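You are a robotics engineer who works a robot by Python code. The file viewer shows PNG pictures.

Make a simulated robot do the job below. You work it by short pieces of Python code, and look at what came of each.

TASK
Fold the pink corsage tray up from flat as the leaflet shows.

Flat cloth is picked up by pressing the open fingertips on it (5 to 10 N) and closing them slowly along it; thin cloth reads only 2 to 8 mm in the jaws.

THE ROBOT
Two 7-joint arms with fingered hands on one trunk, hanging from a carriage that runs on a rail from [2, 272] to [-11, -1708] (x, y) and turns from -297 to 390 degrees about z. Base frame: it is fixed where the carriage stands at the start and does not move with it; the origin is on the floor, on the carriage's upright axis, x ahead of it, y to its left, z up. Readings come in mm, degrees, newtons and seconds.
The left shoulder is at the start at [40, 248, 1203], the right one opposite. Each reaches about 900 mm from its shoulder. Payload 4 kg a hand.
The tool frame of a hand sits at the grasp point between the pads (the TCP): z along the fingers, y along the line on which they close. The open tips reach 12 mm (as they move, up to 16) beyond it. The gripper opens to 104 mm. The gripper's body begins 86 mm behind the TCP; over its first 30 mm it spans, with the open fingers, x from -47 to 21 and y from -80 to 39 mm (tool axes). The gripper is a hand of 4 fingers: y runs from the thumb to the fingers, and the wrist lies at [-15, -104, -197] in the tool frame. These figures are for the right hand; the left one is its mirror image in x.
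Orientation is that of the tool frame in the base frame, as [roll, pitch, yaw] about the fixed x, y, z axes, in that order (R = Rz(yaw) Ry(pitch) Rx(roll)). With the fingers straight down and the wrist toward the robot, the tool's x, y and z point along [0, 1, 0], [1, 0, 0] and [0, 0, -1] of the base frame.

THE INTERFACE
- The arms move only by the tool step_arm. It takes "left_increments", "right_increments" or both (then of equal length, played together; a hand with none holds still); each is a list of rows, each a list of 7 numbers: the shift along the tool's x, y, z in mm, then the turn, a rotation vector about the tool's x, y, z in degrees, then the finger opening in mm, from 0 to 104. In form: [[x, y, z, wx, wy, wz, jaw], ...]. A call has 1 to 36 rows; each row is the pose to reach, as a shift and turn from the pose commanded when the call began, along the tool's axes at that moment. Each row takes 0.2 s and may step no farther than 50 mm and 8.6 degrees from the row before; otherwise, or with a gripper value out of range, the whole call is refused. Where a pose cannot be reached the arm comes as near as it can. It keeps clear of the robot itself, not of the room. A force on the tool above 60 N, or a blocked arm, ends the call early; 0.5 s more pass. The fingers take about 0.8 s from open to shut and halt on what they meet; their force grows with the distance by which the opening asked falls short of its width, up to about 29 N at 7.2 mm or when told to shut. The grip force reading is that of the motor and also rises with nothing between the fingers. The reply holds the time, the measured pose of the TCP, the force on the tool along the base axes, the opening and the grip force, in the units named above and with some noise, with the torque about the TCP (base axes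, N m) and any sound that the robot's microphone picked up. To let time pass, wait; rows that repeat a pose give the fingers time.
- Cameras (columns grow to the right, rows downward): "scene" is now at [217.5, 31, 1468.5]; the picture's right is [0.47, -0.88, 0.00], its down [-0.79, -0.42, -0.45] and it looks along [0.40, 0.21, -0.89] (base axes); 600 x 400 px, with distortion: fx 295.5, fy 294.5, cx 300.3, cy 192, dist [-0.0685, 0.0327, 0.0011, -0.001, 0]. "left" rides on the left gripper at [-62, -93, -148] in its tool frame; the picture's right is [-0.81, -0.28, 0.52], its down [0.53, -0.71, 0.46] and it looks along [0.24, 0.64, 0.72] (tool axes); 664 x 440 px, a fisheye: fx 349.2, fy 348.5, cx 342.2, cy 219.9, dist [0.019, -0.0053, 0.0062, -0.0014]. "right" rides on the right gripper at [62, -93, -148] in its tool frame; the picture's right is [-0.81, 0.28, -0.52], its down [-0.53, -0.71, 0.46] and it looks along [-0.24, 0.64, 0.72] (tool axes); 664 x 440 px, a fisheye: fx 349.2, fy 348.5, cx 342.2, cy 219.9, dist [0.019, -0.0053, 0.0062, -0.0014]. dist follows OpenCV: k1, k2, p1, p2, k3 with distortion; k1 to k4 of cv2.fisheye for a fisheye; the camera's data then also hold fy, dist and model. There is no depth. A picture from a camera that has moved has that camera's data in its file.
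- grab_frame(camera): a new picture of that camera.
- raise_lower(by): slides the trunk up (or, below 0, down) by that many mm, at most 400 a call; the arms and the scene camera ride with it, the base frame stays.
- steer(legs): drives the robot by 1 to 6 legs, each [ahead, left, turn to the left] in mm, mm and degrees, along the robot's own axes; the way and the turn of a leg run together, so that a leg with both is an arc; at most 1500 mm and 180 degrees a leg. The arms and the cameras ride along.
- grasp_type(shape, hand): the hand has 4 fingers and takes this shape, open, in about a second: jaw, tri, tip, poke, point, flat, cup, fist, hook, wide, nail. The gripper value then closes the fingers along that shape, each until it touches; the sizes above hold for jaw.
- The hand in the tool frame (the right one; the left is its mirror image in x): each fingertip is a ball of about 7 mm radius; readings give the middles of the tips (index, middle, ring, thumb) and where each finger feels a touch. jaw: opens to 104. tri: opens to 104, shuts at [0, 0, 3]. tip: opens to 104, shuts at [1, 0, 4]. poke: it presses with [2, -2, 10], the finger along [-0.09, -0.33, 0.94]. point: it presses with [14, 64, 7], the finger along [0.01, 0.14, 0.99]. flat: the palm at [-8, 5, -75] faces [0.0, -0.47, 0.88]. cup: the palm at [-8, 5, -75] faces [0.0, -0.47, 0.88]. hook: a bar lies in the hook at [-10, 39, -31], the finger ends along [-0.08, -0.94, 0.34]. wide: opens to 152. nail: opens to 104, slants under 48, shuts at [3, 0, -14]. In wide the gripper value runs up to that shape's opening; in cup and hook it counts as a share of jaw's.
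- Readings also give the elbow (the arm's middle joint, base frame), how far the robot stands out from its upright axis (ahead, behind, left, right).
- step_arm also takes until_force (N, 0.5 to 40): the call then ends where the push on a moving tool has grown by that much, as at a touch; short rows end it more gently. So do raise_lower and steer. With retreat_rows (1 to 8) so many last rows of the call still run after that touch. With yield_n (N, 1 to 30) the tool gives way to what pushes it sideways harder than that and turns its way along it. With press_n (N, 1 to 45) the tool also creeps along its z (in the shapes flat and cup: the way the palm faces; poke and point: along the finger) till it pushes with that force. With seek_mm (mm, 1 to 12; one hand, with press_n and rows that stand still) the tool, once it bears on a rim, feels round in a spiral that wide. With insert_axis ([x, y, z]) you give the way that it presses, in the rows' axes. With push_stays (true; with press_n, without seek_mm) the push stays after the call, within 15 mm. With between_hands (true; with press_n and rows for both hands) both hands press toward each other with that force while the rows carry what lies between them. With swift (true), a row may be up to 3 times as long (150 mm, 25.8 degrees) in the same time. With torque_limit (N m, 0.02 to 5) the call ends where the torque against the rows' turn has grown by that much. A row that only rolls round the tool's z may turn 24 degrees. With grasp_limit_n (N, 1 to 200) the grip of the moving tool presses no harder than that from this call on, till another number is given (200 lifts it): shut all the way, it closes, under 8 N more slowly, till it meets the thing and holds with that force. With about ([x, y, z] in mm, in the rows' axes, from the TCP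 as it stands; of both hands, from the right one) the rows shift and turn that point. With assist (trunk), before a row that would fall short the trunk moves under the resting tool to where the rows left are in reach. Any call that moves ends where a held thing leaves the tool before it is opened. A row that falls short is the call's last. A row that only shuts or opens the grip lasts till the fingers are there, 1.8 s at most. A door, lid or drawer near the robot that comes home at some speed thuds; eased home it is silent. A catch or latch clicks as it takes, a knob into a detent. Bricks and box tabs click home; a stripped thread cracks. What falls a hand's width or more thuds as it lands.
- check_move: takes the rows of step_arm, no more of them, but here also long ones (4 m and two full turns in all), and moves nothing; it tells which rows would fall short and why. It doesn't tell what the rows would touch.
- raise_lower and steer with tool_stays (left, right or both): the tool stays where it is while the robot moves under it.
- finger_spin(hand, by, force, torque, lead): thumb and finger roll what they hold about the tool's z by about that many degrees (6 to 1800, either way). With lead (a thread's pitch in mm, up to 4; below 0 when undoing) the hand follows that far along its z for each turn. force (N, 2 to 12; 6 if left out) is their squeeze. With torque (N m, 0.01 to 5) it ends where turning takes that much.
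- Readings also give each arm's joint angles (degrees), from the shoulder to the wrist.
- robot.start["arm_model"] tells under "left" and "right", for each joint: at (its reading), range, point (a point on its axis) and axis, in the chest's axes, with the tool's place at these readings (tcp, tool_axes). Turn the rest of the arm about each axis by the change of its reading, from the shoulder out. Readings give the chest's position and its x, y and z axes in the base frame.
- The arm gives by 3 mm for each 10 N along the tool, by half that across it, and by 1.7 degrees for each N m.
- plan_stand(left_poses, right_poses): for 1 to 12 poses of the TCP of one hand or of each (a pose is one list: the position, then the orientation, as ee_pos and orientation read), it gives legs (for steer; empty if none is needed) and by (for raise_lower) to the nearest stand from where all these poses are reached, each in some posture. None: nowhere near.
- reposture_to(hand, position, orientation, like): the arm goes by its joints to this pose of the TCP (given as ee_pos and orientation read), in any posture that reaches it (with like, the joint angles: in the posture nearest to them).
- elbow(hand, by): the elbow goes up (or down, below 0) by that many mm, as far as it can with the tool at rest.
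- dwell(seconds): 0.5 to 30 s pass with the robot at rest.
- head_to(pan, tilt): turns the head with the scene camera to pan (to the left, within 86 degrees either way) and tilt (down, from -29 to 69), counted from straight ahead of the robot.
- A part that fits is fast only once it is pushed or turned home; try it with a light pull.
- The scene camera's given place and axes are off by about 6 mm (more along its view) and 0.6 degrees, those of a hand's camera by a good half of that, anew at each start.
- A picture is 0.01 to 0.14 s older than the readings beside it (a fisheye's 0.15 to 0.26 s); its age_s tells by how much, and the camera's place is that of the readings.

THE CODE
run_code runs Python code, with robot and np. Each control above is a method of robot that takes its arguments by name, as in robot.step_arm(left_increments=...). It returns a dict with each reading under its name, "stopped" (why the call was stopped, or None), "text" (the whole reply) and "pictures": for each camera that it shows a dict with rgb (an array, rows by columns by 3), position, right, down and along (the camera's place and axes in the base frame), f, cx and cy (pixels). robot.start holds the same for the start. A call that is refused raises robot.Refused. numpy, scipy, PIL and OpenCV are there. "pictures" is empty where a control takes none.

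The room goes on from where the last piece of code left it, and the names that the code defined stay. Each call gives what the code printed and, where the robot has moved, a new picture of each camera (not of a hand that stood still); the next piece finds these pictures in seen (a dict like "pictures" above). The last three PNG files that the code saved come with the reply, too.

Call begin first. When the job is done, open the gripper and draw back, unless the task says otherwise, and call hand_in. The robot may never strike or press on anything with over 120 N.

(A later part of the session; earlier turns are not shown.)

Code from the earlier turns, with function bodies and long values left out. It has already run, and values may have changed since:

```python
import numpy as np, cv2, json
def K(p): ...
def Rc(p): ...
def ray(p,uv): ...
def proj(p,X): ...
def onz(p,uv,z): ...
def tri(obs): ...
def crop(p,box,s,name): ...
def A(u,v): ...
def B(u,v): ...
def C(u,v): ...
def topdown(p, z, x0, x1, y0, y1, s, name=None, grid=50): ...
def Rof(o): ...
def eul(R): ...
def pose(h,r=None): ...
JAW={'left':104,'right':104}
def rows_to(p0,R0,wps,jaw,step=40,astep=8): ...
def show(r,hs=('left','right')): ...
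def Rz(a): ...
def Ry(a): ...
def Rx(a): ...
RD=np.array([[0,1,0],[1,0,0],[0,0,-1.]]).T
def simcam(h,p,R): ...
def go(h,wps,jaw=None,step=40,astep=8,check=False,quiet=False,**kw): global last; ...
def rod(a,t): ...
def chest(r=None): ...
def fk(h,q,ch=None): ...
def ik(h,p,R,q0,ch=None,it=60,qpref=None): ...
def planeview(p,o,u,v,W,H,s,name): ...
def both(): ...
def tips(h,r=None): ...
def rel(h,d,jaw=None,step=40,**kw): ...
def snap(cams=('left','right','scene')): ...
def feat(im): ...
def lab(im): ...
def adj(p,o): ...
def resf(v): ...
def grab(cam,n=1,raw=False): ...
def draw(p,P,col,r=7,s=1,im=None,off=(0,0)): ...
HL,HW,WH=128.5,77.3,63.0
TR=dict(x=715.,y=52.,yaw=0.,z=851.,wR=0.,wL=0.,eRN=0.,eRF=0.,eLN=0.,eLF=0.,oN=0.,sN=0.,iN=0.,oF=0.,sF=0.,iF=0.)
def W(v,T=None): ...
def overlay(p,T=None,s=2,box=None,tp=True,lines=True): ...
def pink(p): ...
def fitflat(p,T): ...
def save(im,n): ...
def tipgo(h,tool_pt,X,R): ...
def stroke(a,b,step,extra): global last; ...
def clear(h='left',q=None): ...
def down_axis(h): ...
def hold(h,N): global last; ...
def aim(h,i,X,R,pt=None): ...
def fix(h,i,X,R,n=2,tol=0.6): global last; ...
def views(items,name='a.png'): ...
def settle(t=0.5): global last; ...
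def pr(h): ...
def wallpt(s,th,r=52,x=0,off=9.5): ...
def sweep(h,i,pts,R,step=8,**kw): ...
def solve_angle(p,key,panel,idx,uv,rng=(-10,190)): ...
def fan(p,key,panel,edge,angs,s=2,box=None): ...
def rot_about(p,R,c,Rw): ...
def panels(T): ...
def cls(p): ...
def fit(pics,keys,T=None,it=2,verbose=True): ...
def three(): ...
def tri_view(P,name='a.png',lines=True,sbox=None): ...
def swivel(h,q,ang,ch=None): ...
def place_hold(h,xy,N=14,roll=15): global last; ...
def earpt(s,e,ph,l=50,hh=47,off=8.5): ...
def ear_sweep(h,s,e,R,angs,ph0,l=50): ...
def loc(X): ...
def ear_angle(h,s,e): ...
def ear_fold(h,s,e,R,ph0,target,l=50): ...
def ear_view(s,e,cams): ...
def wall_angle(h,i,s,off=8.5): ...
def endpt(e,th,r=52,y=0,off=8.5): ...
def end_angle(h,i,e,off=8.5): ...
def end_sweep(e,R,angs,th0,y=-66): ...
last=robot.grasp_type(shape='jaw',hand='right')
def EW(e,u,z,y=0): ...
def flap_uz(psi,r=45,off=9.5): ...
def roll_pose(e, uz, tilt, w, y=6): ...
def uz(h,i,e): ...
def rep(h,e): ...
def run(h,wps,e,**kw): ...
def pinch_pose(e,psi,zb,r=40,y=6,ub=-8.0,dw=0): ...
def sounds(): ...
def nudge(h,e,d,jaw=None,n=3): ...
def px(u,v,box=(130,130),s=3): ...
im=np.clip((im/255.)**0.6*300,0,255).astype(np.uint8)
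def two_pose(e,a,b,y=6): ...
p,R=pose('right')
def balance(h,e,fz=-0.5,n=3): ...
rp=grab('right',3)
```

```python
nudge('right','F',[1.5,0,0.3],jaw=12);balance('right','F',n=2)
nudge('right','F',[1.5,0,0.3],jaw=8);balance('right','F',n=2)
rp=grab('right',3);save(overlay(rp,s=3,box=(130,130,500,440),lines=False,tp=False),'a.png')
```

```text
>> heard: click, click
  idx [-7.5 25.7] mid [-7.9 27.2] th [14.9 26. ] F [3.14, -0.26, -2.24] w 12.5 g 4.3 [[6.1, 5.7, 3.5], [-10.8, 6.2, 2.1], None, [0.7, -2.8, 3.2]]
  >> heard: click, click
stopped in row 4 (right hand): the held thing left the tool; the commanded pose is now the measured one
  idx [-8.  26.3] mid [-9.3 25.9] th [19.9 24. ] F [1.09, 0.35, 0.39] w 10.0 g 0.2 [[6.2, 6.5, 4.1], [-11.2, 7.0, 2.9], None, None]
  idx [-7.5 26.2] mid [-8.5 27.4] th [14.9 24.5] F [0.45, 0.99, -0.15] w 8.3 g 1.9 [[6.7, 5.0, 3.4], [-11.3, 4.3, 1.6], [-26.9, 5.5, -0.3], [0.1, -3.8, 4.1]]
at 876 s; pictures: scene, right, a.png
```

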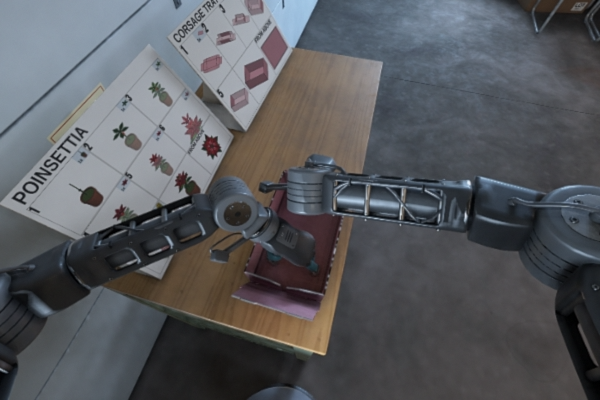

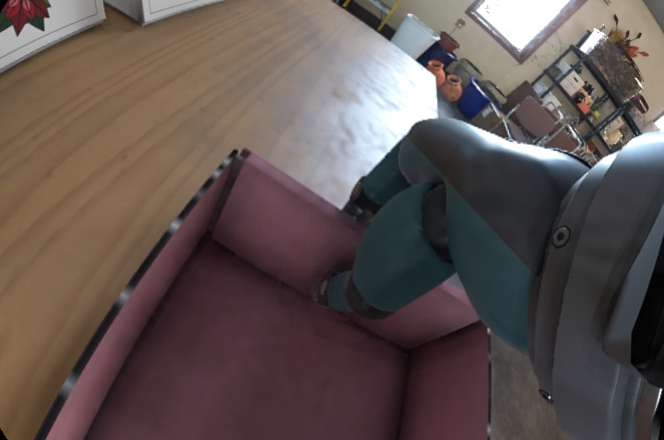

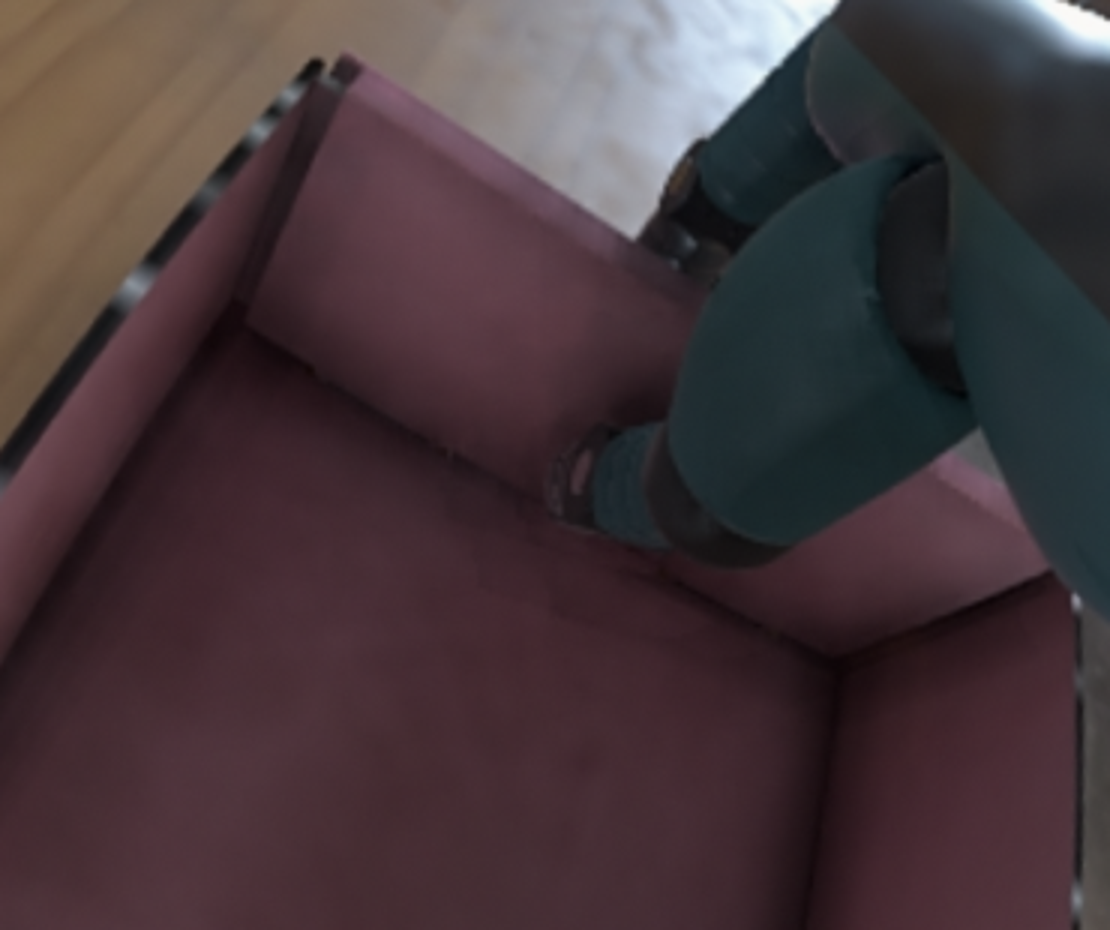

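```python
nudge('right','F',[0,0,-0.5],jaw=4)
p,R=pose('right')
run('right',[(p+[-4,0,0],R,34.)]*2,'F')
settle(2);sounds()
rp=grab('right',3);save(overlay(rp,s=3,box=(130,130,500,440),lines=False,tp=False),'a.png')
p,R=pose('right')
go('right',[(p+[2,0,30],R),(p+[6,0,70],R)],step=8,quiet=True);sounds();settle();sounds()
TR.update(sF=90,iF=90)
P=three();tri_view(P,'b.png',lines=False)
```

```text
idx [-6.1 25.1] mid [-7.7 26.7] th [13.2 25.8] F [0.34, -2.25, 1.42] w 7.8 g 15.6 [[6.5, 4.9, 2.7], [-10.7, 5.4, 2.3], [-26.5, 6.0, -1.1], [-0.2, -4.2, 3.4]]
  idx [-15.7  26.8] mid [-15.5  27. ] th [33.7 22.9] F [0.06, -0.13, 0.13] w 34.5 g 0.0 None
at 885 s; pictures: scene, right, a.png, b.png
```

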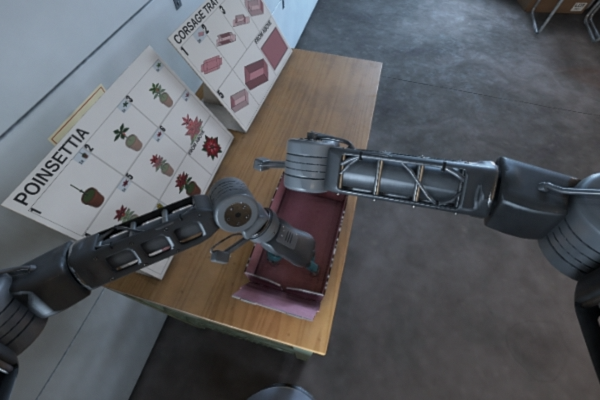

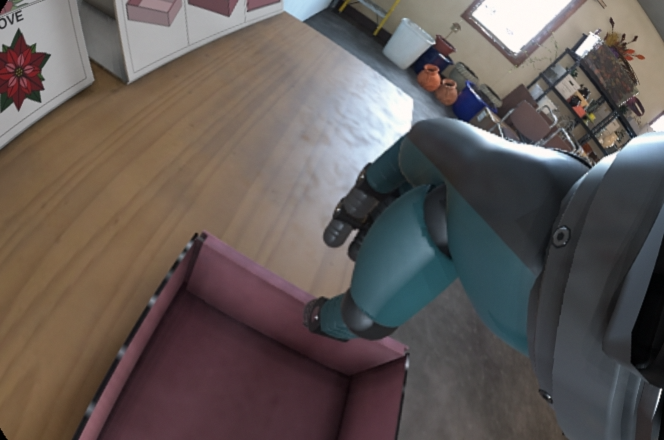

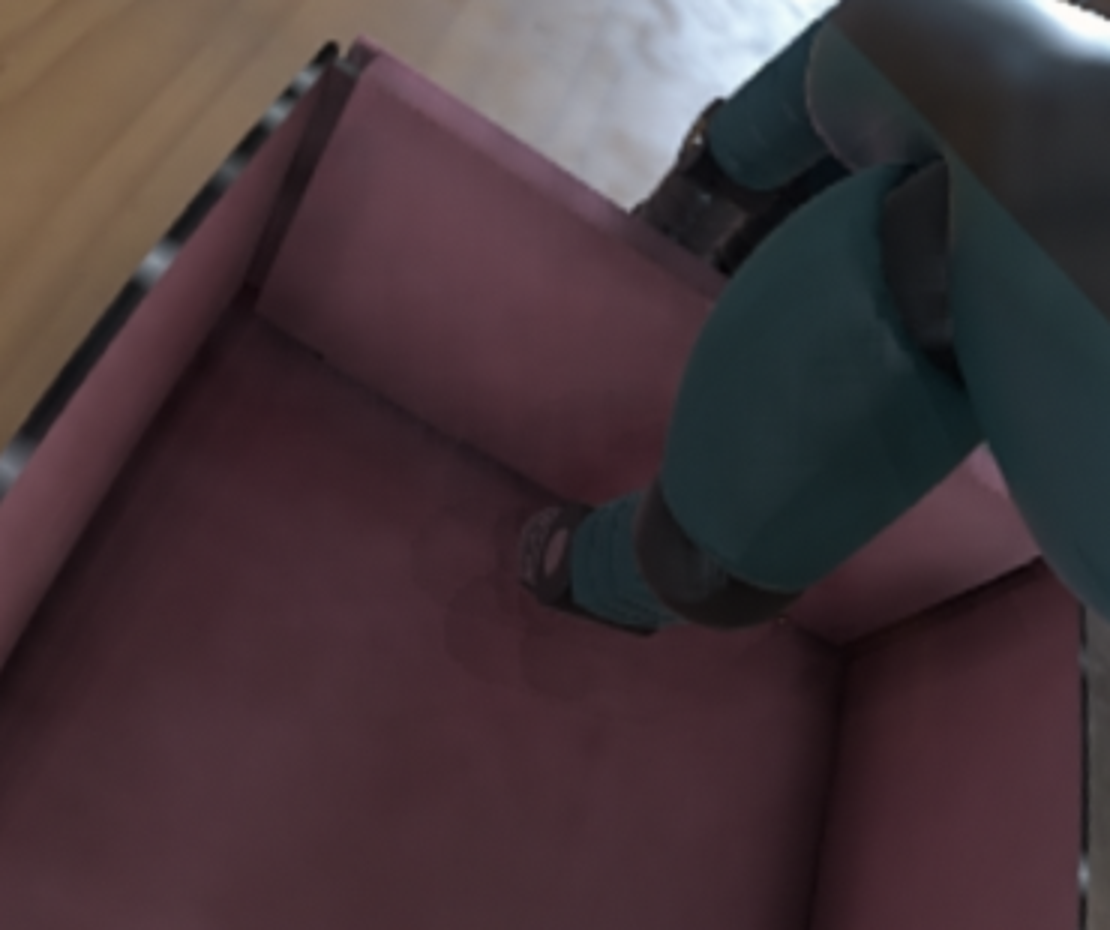

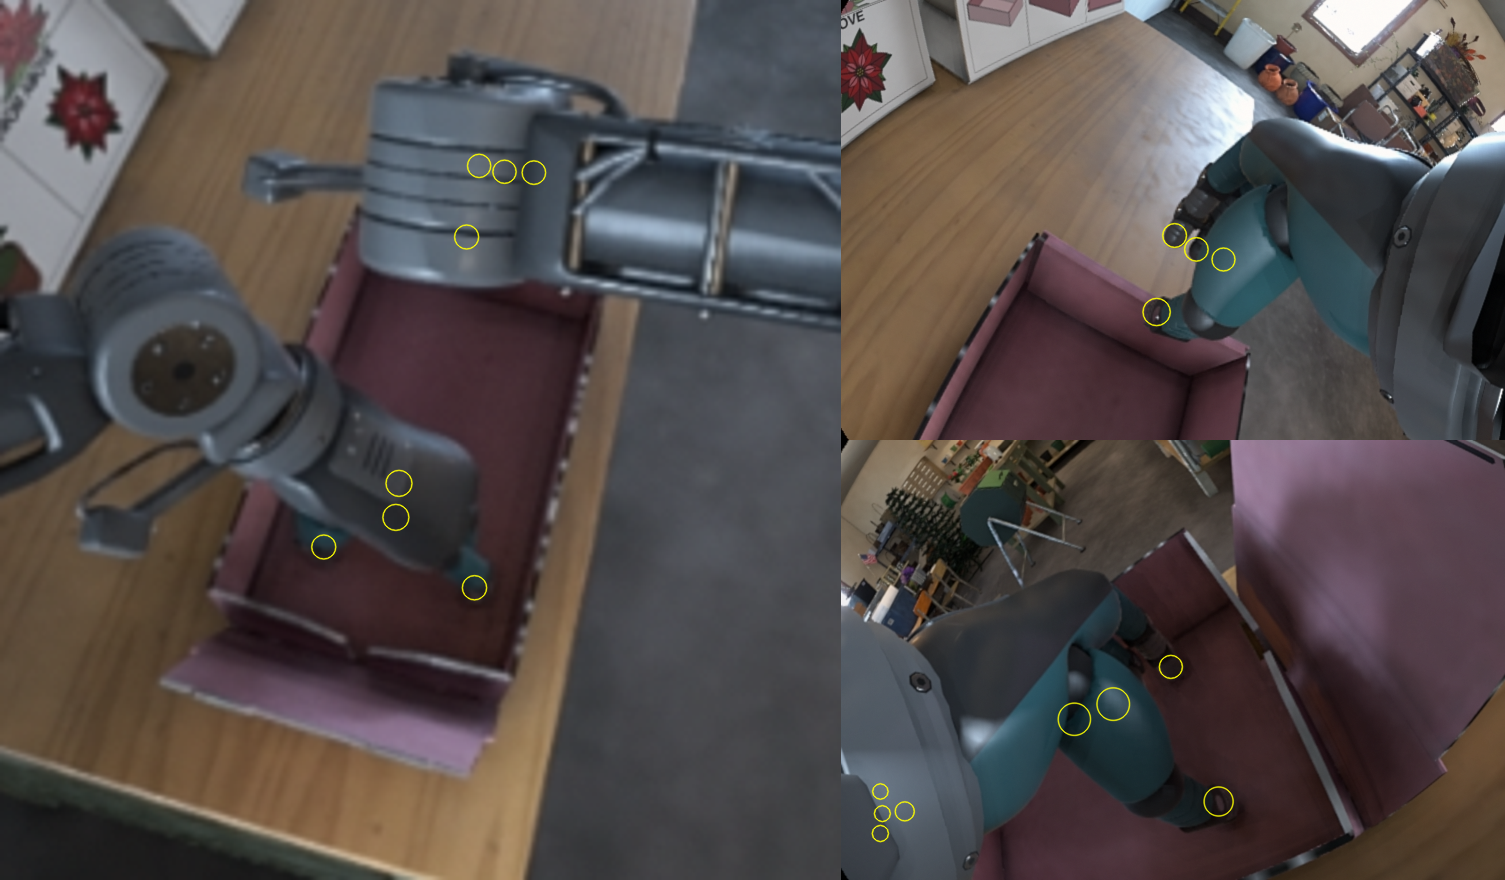

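```python
rel('left',[0,0,14],quiet=True);settle();rel('left',[5,5,130],step=20,quiet=True)
go('left',[([420,150,1060],Rz(-30)@RD)],step=25,quiet=True);settle();print(clear())
R0=Rz(TR['yaw'])@RD
go('right',[(EW('F',3.5,90,6),R0)],quiet=True);settle()
go('right',[(EW('F',3.5,50,6),R0)],step=6,until_force=2.5,quiet=True);settle();print(last['stopped'])
go('right',[pose('right')]*3,jaw=0,grasp_limit_n=8,quiet=True);settle();rep('right','F')
rel('right',[0,0,2],quiet=True)
p,R=pose('right')
go('right',[(p+[40,18,0],R),(p+[100,32,0],R)],step=6,quiet=True);sounds();settle();print(last['stopped'],last['right_mean force'],last['right_joint angles'])
rel('right',[0,0,-1.5],quiet=True)
go('right',[pose('right')]*2,jaw=34,grasp_limit_n=200,quiet=True);settle()
rel('right',[0,0,60],step=10,quiet=True)
go('right',[([620,-170,1000],Rz(40)@RD)],step=25,quiet=True);settle()
P=three();TR.update(x=579,y=8);fit(P,['x','y','yaw','oN']);tri_view(P)
```

```text
171
None
  idx [-1.5 45.5] mid [-2.6 47.1] th [16.2 46.2] F [0.06, -0.28, 0.78] w 4.1 g 7.7 [[6.4, 2.9, 3.7], [-10.8, 1.8, 2.6], [-27.9, 1.4, 0.4], [-0.1, -8.6, 3.5]]
None [-0.43, 0.03, -0.36] [84.1, 3.0, -99.9, 49.7, 55.9, -64.8, 75.2]
{'x': 576.1, 'y': 13.6, 'yaw': -5.2, 'oN': 64.1}
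at 909 s; pictures: scene, right, left, a.png
```

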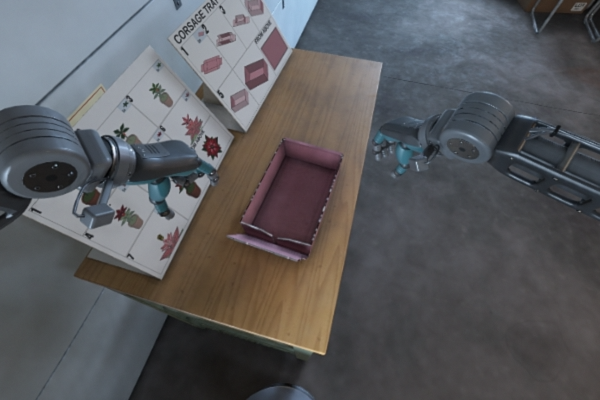

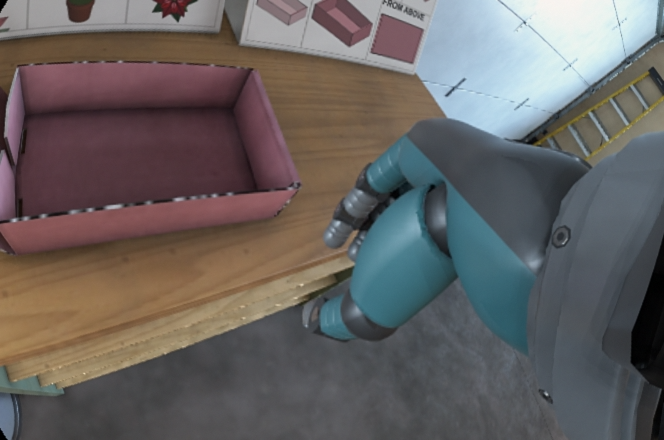

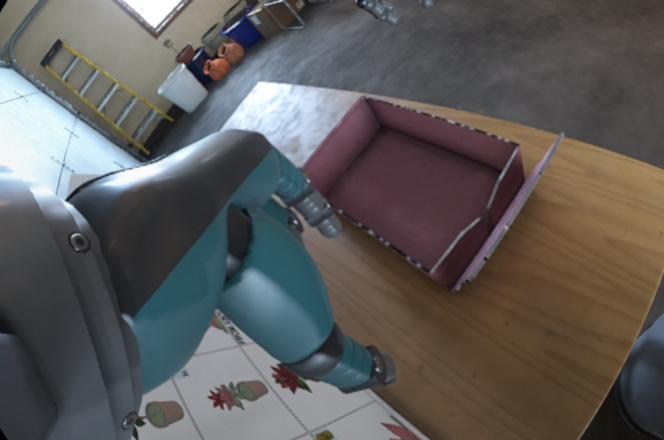

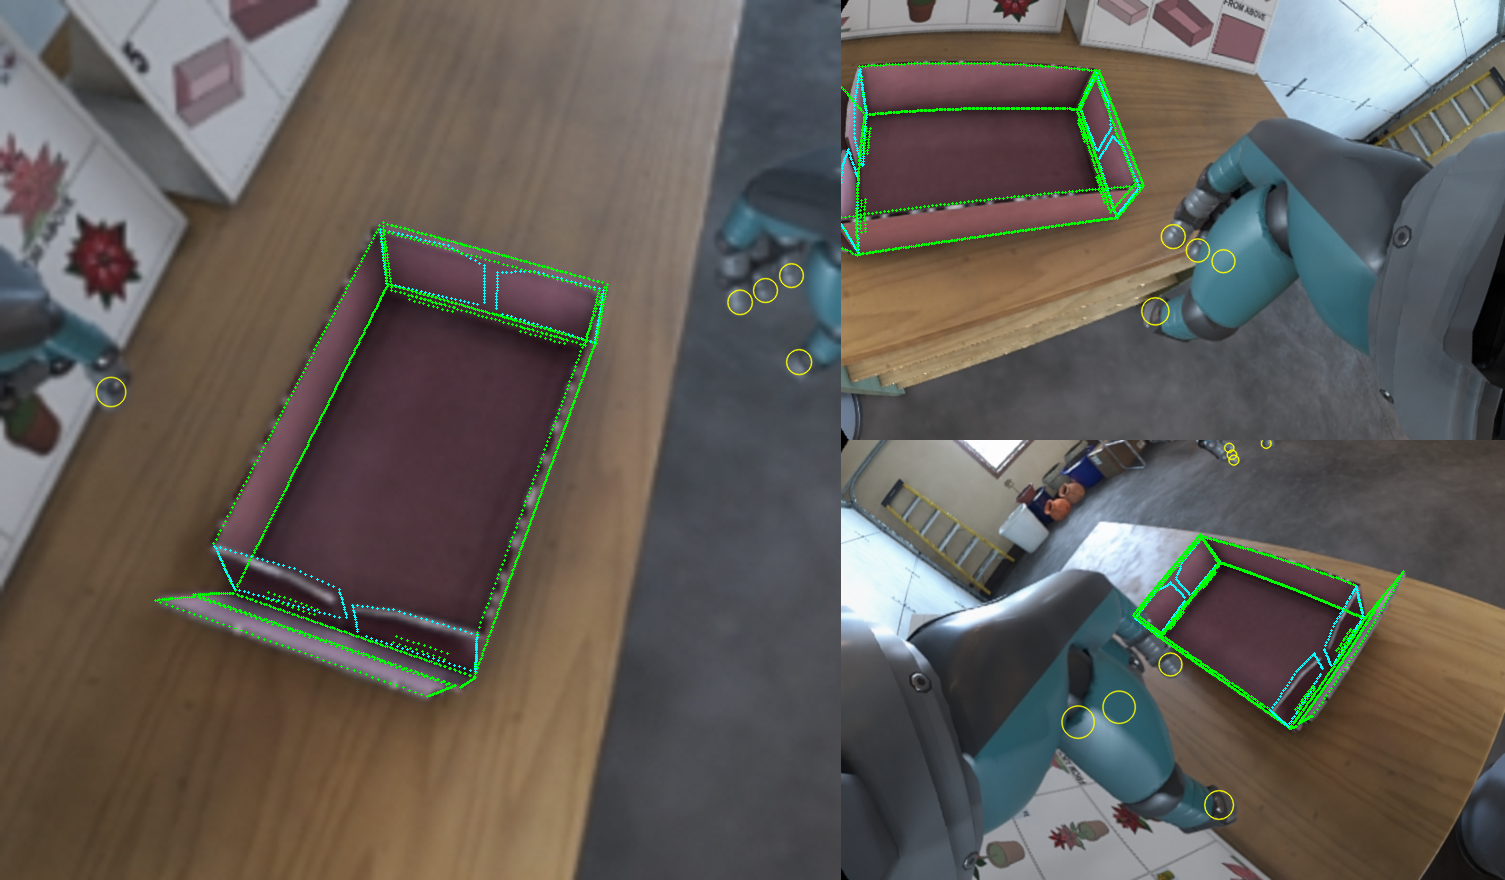

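```python
last=robot.grasp_type(shape='tip',hand='right');JAW['right']=76
RH=Rz(TR['yaw']+80)@Ry(-0.3)@RD
go('right',[(W([64,3,130]),RH)],jaw=76,step=25,astep=7,quiet=True);settle()
go('right',[(W([64,3,24]),RH)],step=8,until_force=2.5,quiet=True);settle();print(last['stopped'],last['right_joint angles'])
rel('right',[0,0,-22],step=1.5,until_force=3,quiet=True)
go('right',[pose('right')]*6,press_n=14,push_stays=True,quiet=True);settle();pr('right')
last=robot.grasp_type(shape='jaw',hand='left');JAW['left']=60
wps=[roll_pose('N',(-92,175),8,60,-6),roll_pose('N',(-92,112),8,60,-6)]
go('left',wps+[roll_pose('N',flap_uz(p),t,60,-6) for p,t in ((0,8),(45,12),(90,20),(135,0),(180,-8))],check=True)
```

```text
None [76.8, 17.5, -89.9, 59.9, 95.1, -45.2, -23.9]
right TCP [641.2, 10.3, 864.4] meanF [-2.85, -2.51, 14.71] w 75.9 touch [[2.7, 49.8, 11.5], None, None, [3.9, -53.0, 9.7]]
   idx [653.2  53.1 860.6] th [628.7 -35.7 861. ] [-0.4, 44.4, 4.0] [0.0, -47.7, 3.2]
left hand would fall short: row 4, 5, 6, 7, 8 (row 4: joint 4 at its end (1 is at the shoulder); short by 27.0 mm and 4.0 degrees; another posture of the arm reaches the last pose; with assist the robot looks for a place from which the rows are in reach)
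left fingertips at the last pose, as now bent (base frame): [[484.0, 11.0, 868.0], [482.0, 29.0, 867.0], [480.0, 46.0, 870.0], [369.0, 28.0, 885.0]]
at 923 s; pictures: scene, right, left
```

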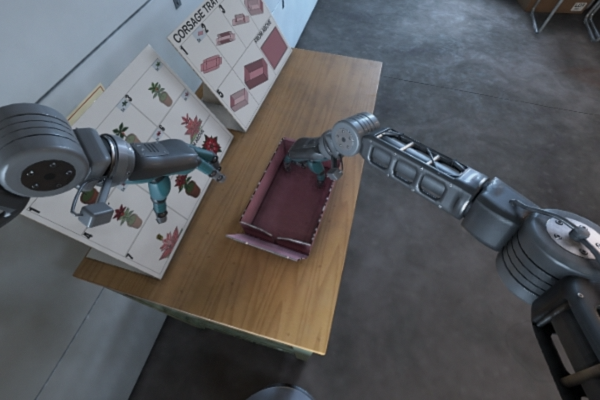

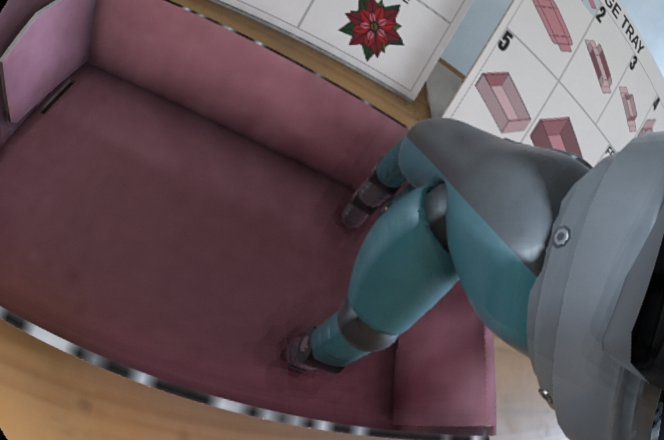

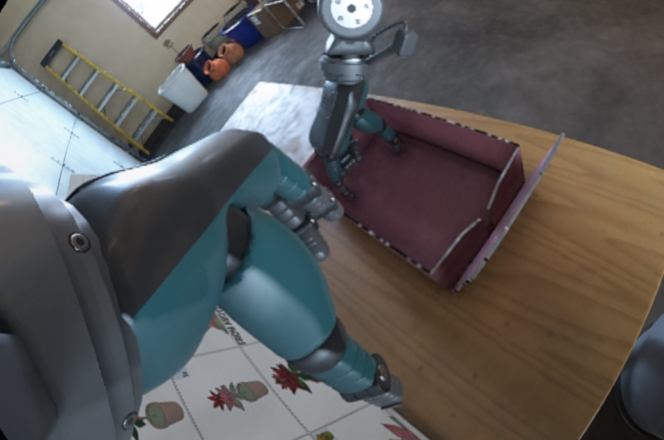

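```python
go('left',[pose('left')],jaw=60,quiet=True);settle()
wps=[roll_pose('N',(-70,160),0,60,-6),roll_pose('N',(-88,150),0,60,-6),roll_pose('N',(-88,112),0,60,-6)]
go('left',wps+[roll_pose('N',flap_uz(p),t,60,-6) for p,t in ((0,5),(45,12),(90,20),(135,0),(180,-8))],check=True)
```

```text
left hand would fall short: row 4, 5, 6 (row 4: joint 4 at its end (1 is at the shoulder); short by 5.0 mm and 1.0 degrees; another posture of the arm reaches the last pose; with assist the robot looks for a place from which the rows are in reach)
left fingertips at the last pose, as now bent (base frame): [[462.0, 13.0, 870.0], [464.0, 30.0, 870.0], [467.0, 47.0, 874.0], [389.0, 26.0, 881.0]]
at 925 s; pictures: scene, left
```

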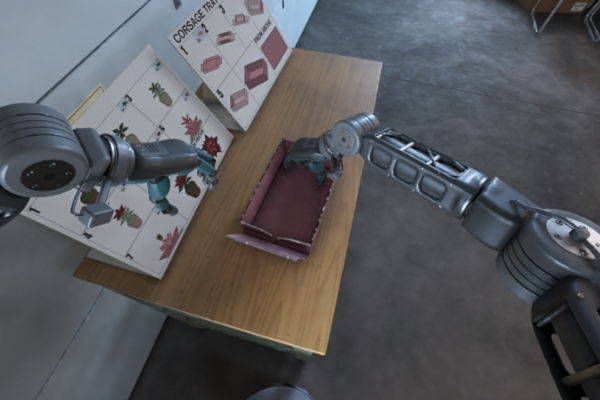

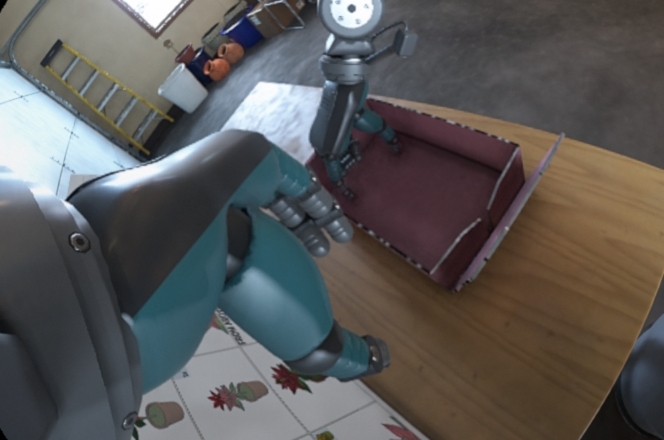

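```python
wps=[roll_pose('N',(-70,165),-4,60,-15),roll_pose('N',(-90,152),-5,60,-15),roll_pose('N',(-90,112),-4,60,-15)]
p0,R0_=pose('left');t=robot.check_move(left_increments=rows_to(p0,R0_,wps+[roll_pose('N',flap_uz(p),t,60,-6) for p,t in ((0,5),(45,12),(90,20),(135,0),(180,-8))],60))['text'];print(t)
if t.startswith('every row'):
    run('left',wps[:2],'N',step=20);print(clear(),last['left_joint angles'])
    run('left',wps[2:],'N',step=6,until_force=2)
P=three();fit(P,['x','y','yaw','oN']);tri_view(P)
```

```text
left hand would fall short: row 5, 6, 7 (row 5: joint 4 at its end (1 is at the shoulder); short by 7.0 mm and 0.0 degrees; another posture of the arm reaches the last pose; with assist the robot looks for a place from which the rows are in reach)
left fingertips at the last pose, as now bent (base frame): [[462.0, 13.0, 870.0], [464.0, 30.0, 870.0], [467.0, 47.0, 874.0], [389.0, 26.0, 881.0]]
{'x': 577.5, 'y': 16.0, 'yaw': -5.1, 'oN': 64.3}
at 925 s; pictures: scene, a.png
```

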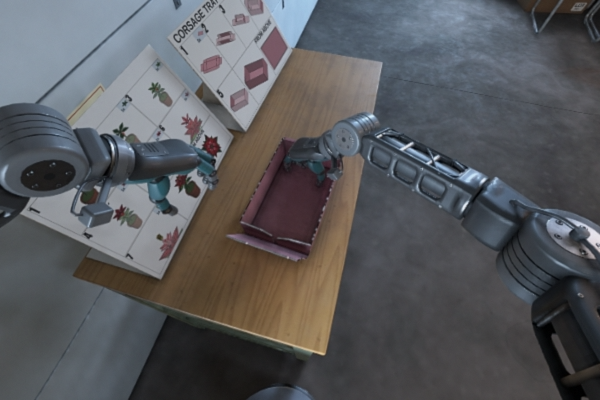

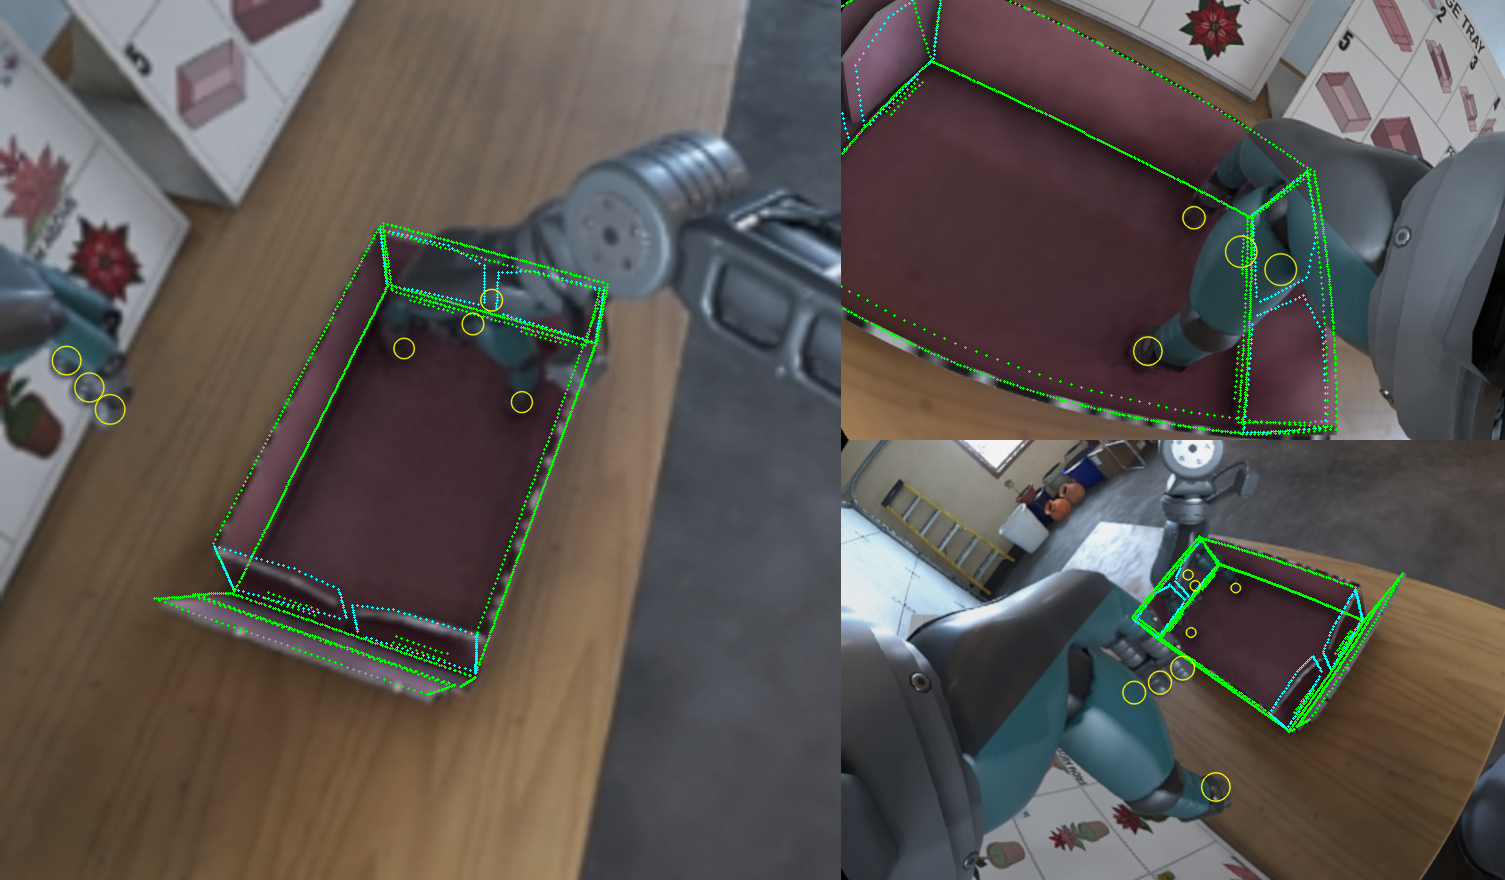

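```python
q=np.array(last['left_joint angles']);q[3]=144;pts=fk('left',q)[2];print('min dist',np.linalg.norm(pts[5]-pts[1]),pts[1])
def yawed(w,a,e='N'):
    p,R,j=w;pt=np.array([0,j/2+6.8,3.6]);X=p+R@pt;R2=Rz(a)@R;return (X-R2@pt,R2,j)
wps=[yawed(roll_pose('N',(-70,165),-4,50,-35),15),yawed(roll_pose('N',(-90,152),-4,50,-40),20),yawed(roll_pose('N',(-90,112),-4,50,-40),20)]
for w in wps: print(np.linalg.norm(w[0]+w[1]@[15,-104,-197]-pts[1]),w[0]+w[1]@[15,-104,-197])
rest=[yawed(roll_pose('N',(-45,114),0,55,-25),10)]+[roll_pose('N',flap_uz(p),t,60,-6) for p,t in ((0,3),(45,12),(90,20),(135,0),(180,-8))]
p0,R0_=pose('left');t=robot.check_move(left_increments=rows_to(p0,R0_,wps+rest,60))['text'];print(t)
if t.startswith('every row'):
    run('left',wps[:2],'N',step=20);print(clear(),last['left_joint angles'])
    run('left',wps[2:],'N',step=6,until_force=2)
    P=three();tri_view(P)
```

```text
min dist 268.6340446730478 [ -24.7   97.3 1208.5]
298.51991465157624 [ 254.4   -7.2 1225.6]
285.4416336686341 [ 235.   -21.  1212.6]
287.65919283432066 [ 235.   -21.  1172.6]
every row is in reach
left fingertips at the last pose, as now bent (base frame): [[464.0, 15.0, 870.0], [465.0, 32.0, 870.0], [468.0, 49.0, 873.0], [390.0, 28.0, 881.0]]
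  idx [-90.  150.7] mid [-94.9 150.9] th [-152.5  156.4] F [-0.12, -0.44, 0.01] w 49.4 g 0.0 None
136 [78.3, 36.1, -80.1, 141.3, 53.1, -105.2, 96.8]
  idx [-87.8 111.5] mid [-92.7 111.8] th [-150.1  117. ] F [-0.04, -0.01, 0.45] w 49.4 g 0.0 None
at 932 s; pictures: scene, right, left, a.png
```

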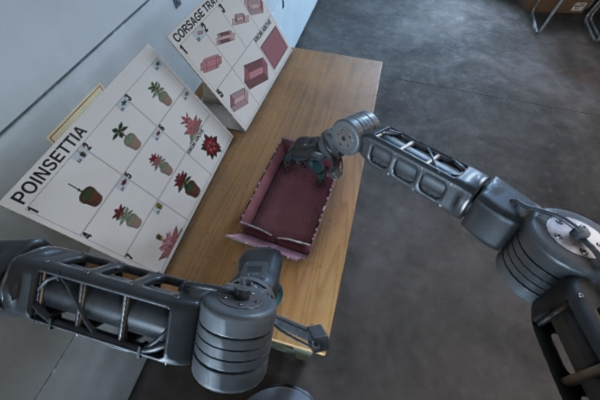

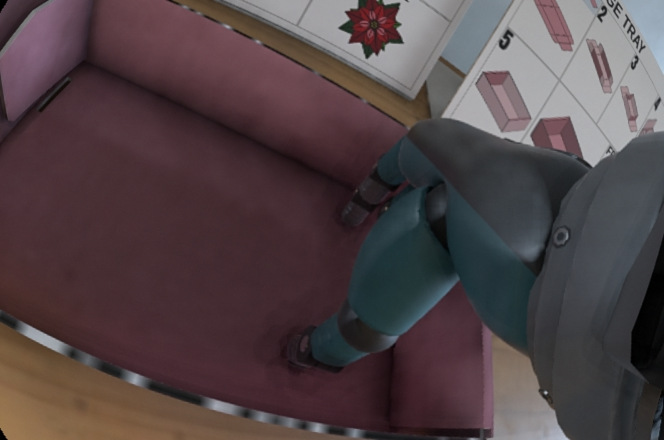

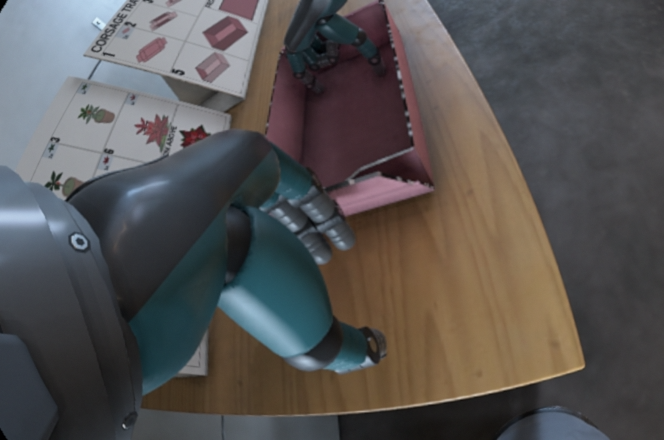

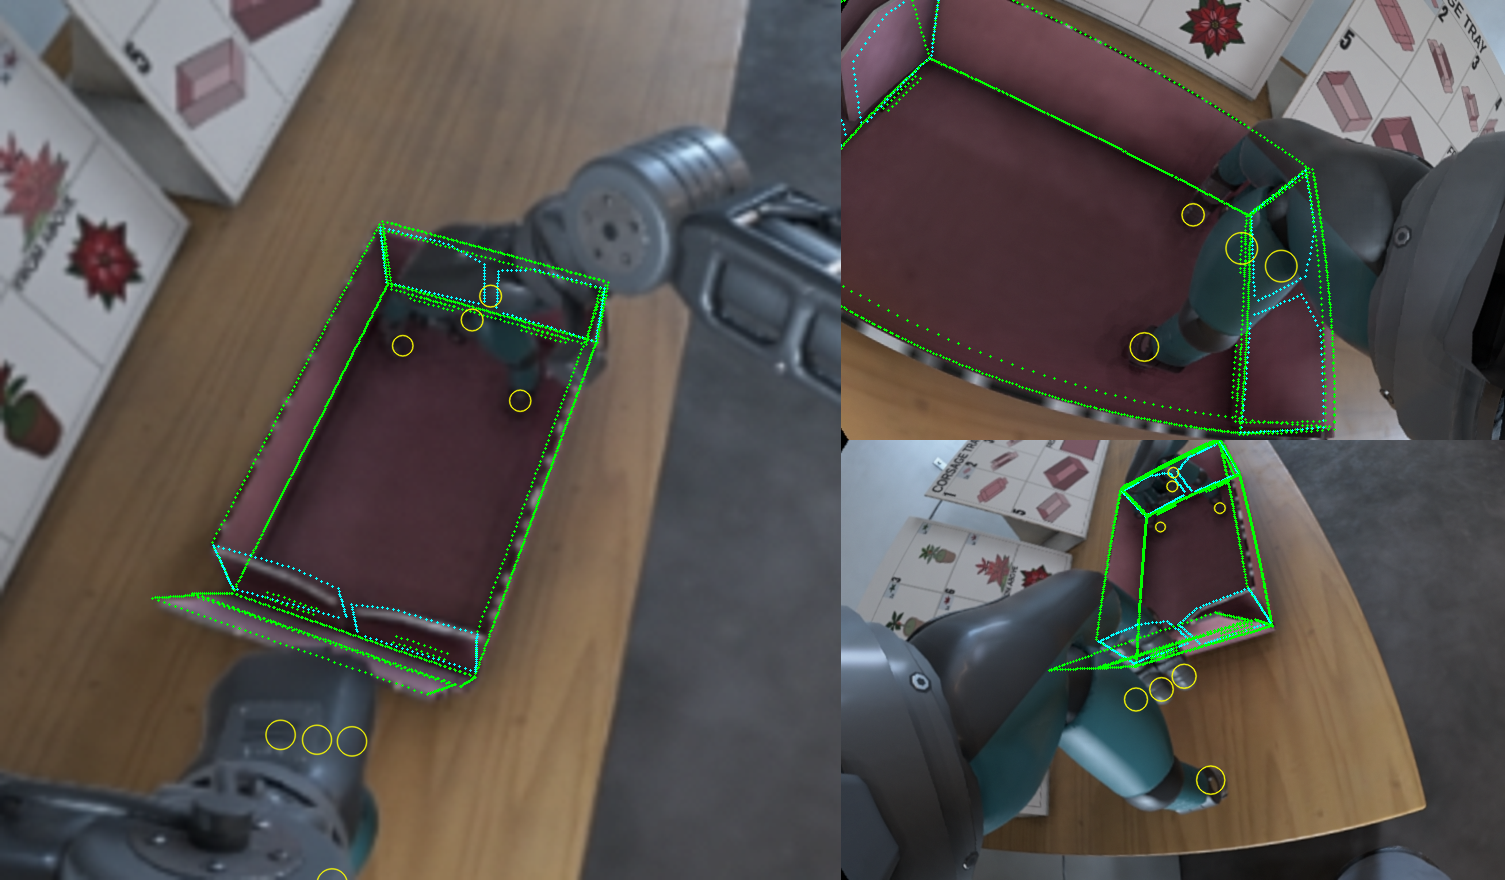

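```python
TR.update(x=575.5,y=14.5)
run('left',[yawed(roll_pose('N',(-45,114),2,55,-25),8)],'N',step=6,astep=3)
run('left',[roll_pose('N',flap_uz(0)+[-3,0],8,60,-8)],'N',step=5,astep=3)
run('left',[roll_pose('N',flap_uz(p),8+p*0.1,60,-8) for p in (10,20,30)],'N',step=5)
run('left',[roll_pose('N',flap_uz(p),8+p*0.1,64,-8) for p in (40,50,60)],'N',step=5)
P=three();TR.update(oN=90,sN=30,iN=35);tri_view(P)
```

```text
idx [-44.8 113.9] mid [-45.6 112.8] th [-114.   112.2] F [-0.11, 0.02, -0.2] w 54.6 g 0.1 None
  idx [-12.8 115.5] mid [-12.3 115.3] th [-86.5 106.7] F [-0.71, 0.28, -0.11] w 61.1 g 0.0 [None, [11.0, 58.3, -7.1], None, None]
  idx [ 14.4 115.8] mid [ 15.6 116. ] th [-58.8 103.3] F [-0.75, -0.81, 1.16] w 61.5 g 0.1 [None, [10.7, 52.1, -0.8], None, None]
  idx [ 38.1 101.4] mid [37.3 99.8] th [-39.4  82.4] F [-1.89, -0.12, 1.48] w 64.8 g 0.1 [[-10.2, 43.6, 11.1], None, None, None]
at 943 s; pictures: scene, left, a.png
```

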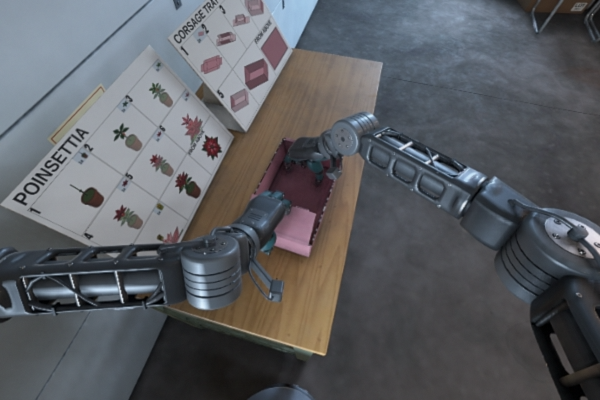

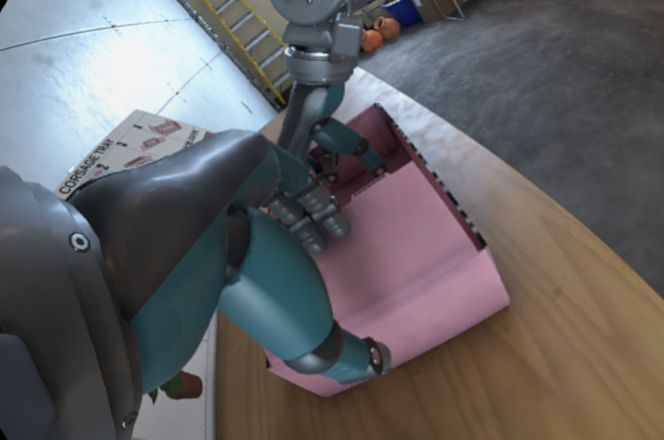

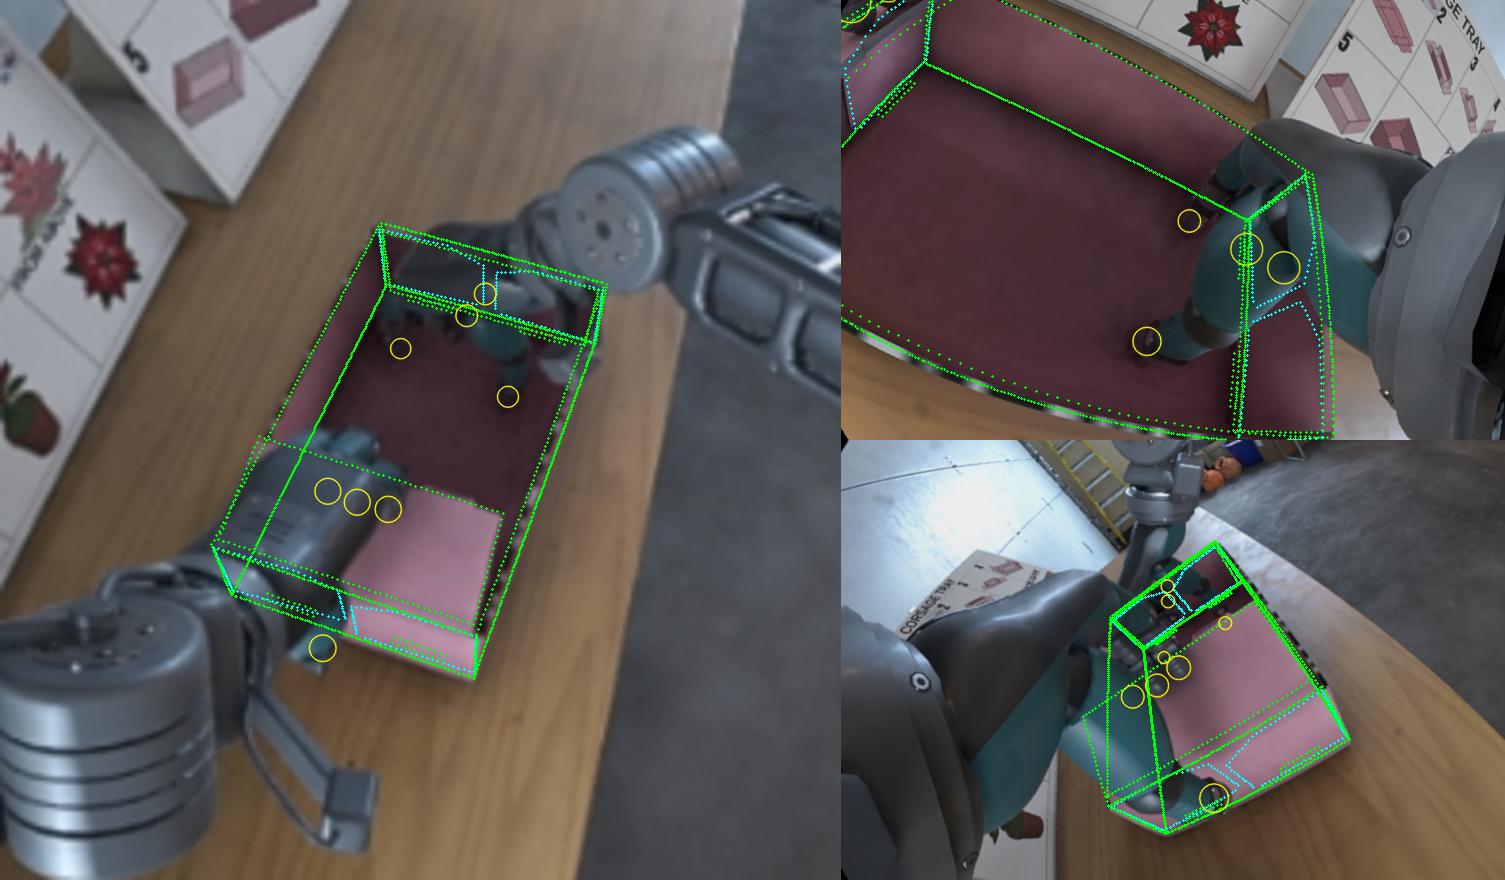

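```python
run('left',[roll_pose('N',flap_uz(p),t,62,-8) for p,t in ((70,16),(80,19),(90,22))],'N',step=4)
run('left',[roll_pose('N',flap_uz(94),22,w,-8) for w in (58,54,50)],'N',step=4)
P=three();TR.update(sN=45,iN=52);tri_view(P)
```

```text
idx [51.8 79.6] mid [52.  80.2] th [-20.3  51.8] F [-0.84, -0.55, 1.39] w 64.0 g 0.0 [None, [8.6, 39.1, 12.0], None, None]
  idx [45.2 73.2] mid [46.6 73.5] th [-2.2 54.6] F [-1.21, -0.25, 1.82] w 34.5 g 0.5 [None, [11.3, 24.4, 12.2], None, [-0.1, -20.6, 6.8]]
at 947 s; pictures: scene, left, a.png
```

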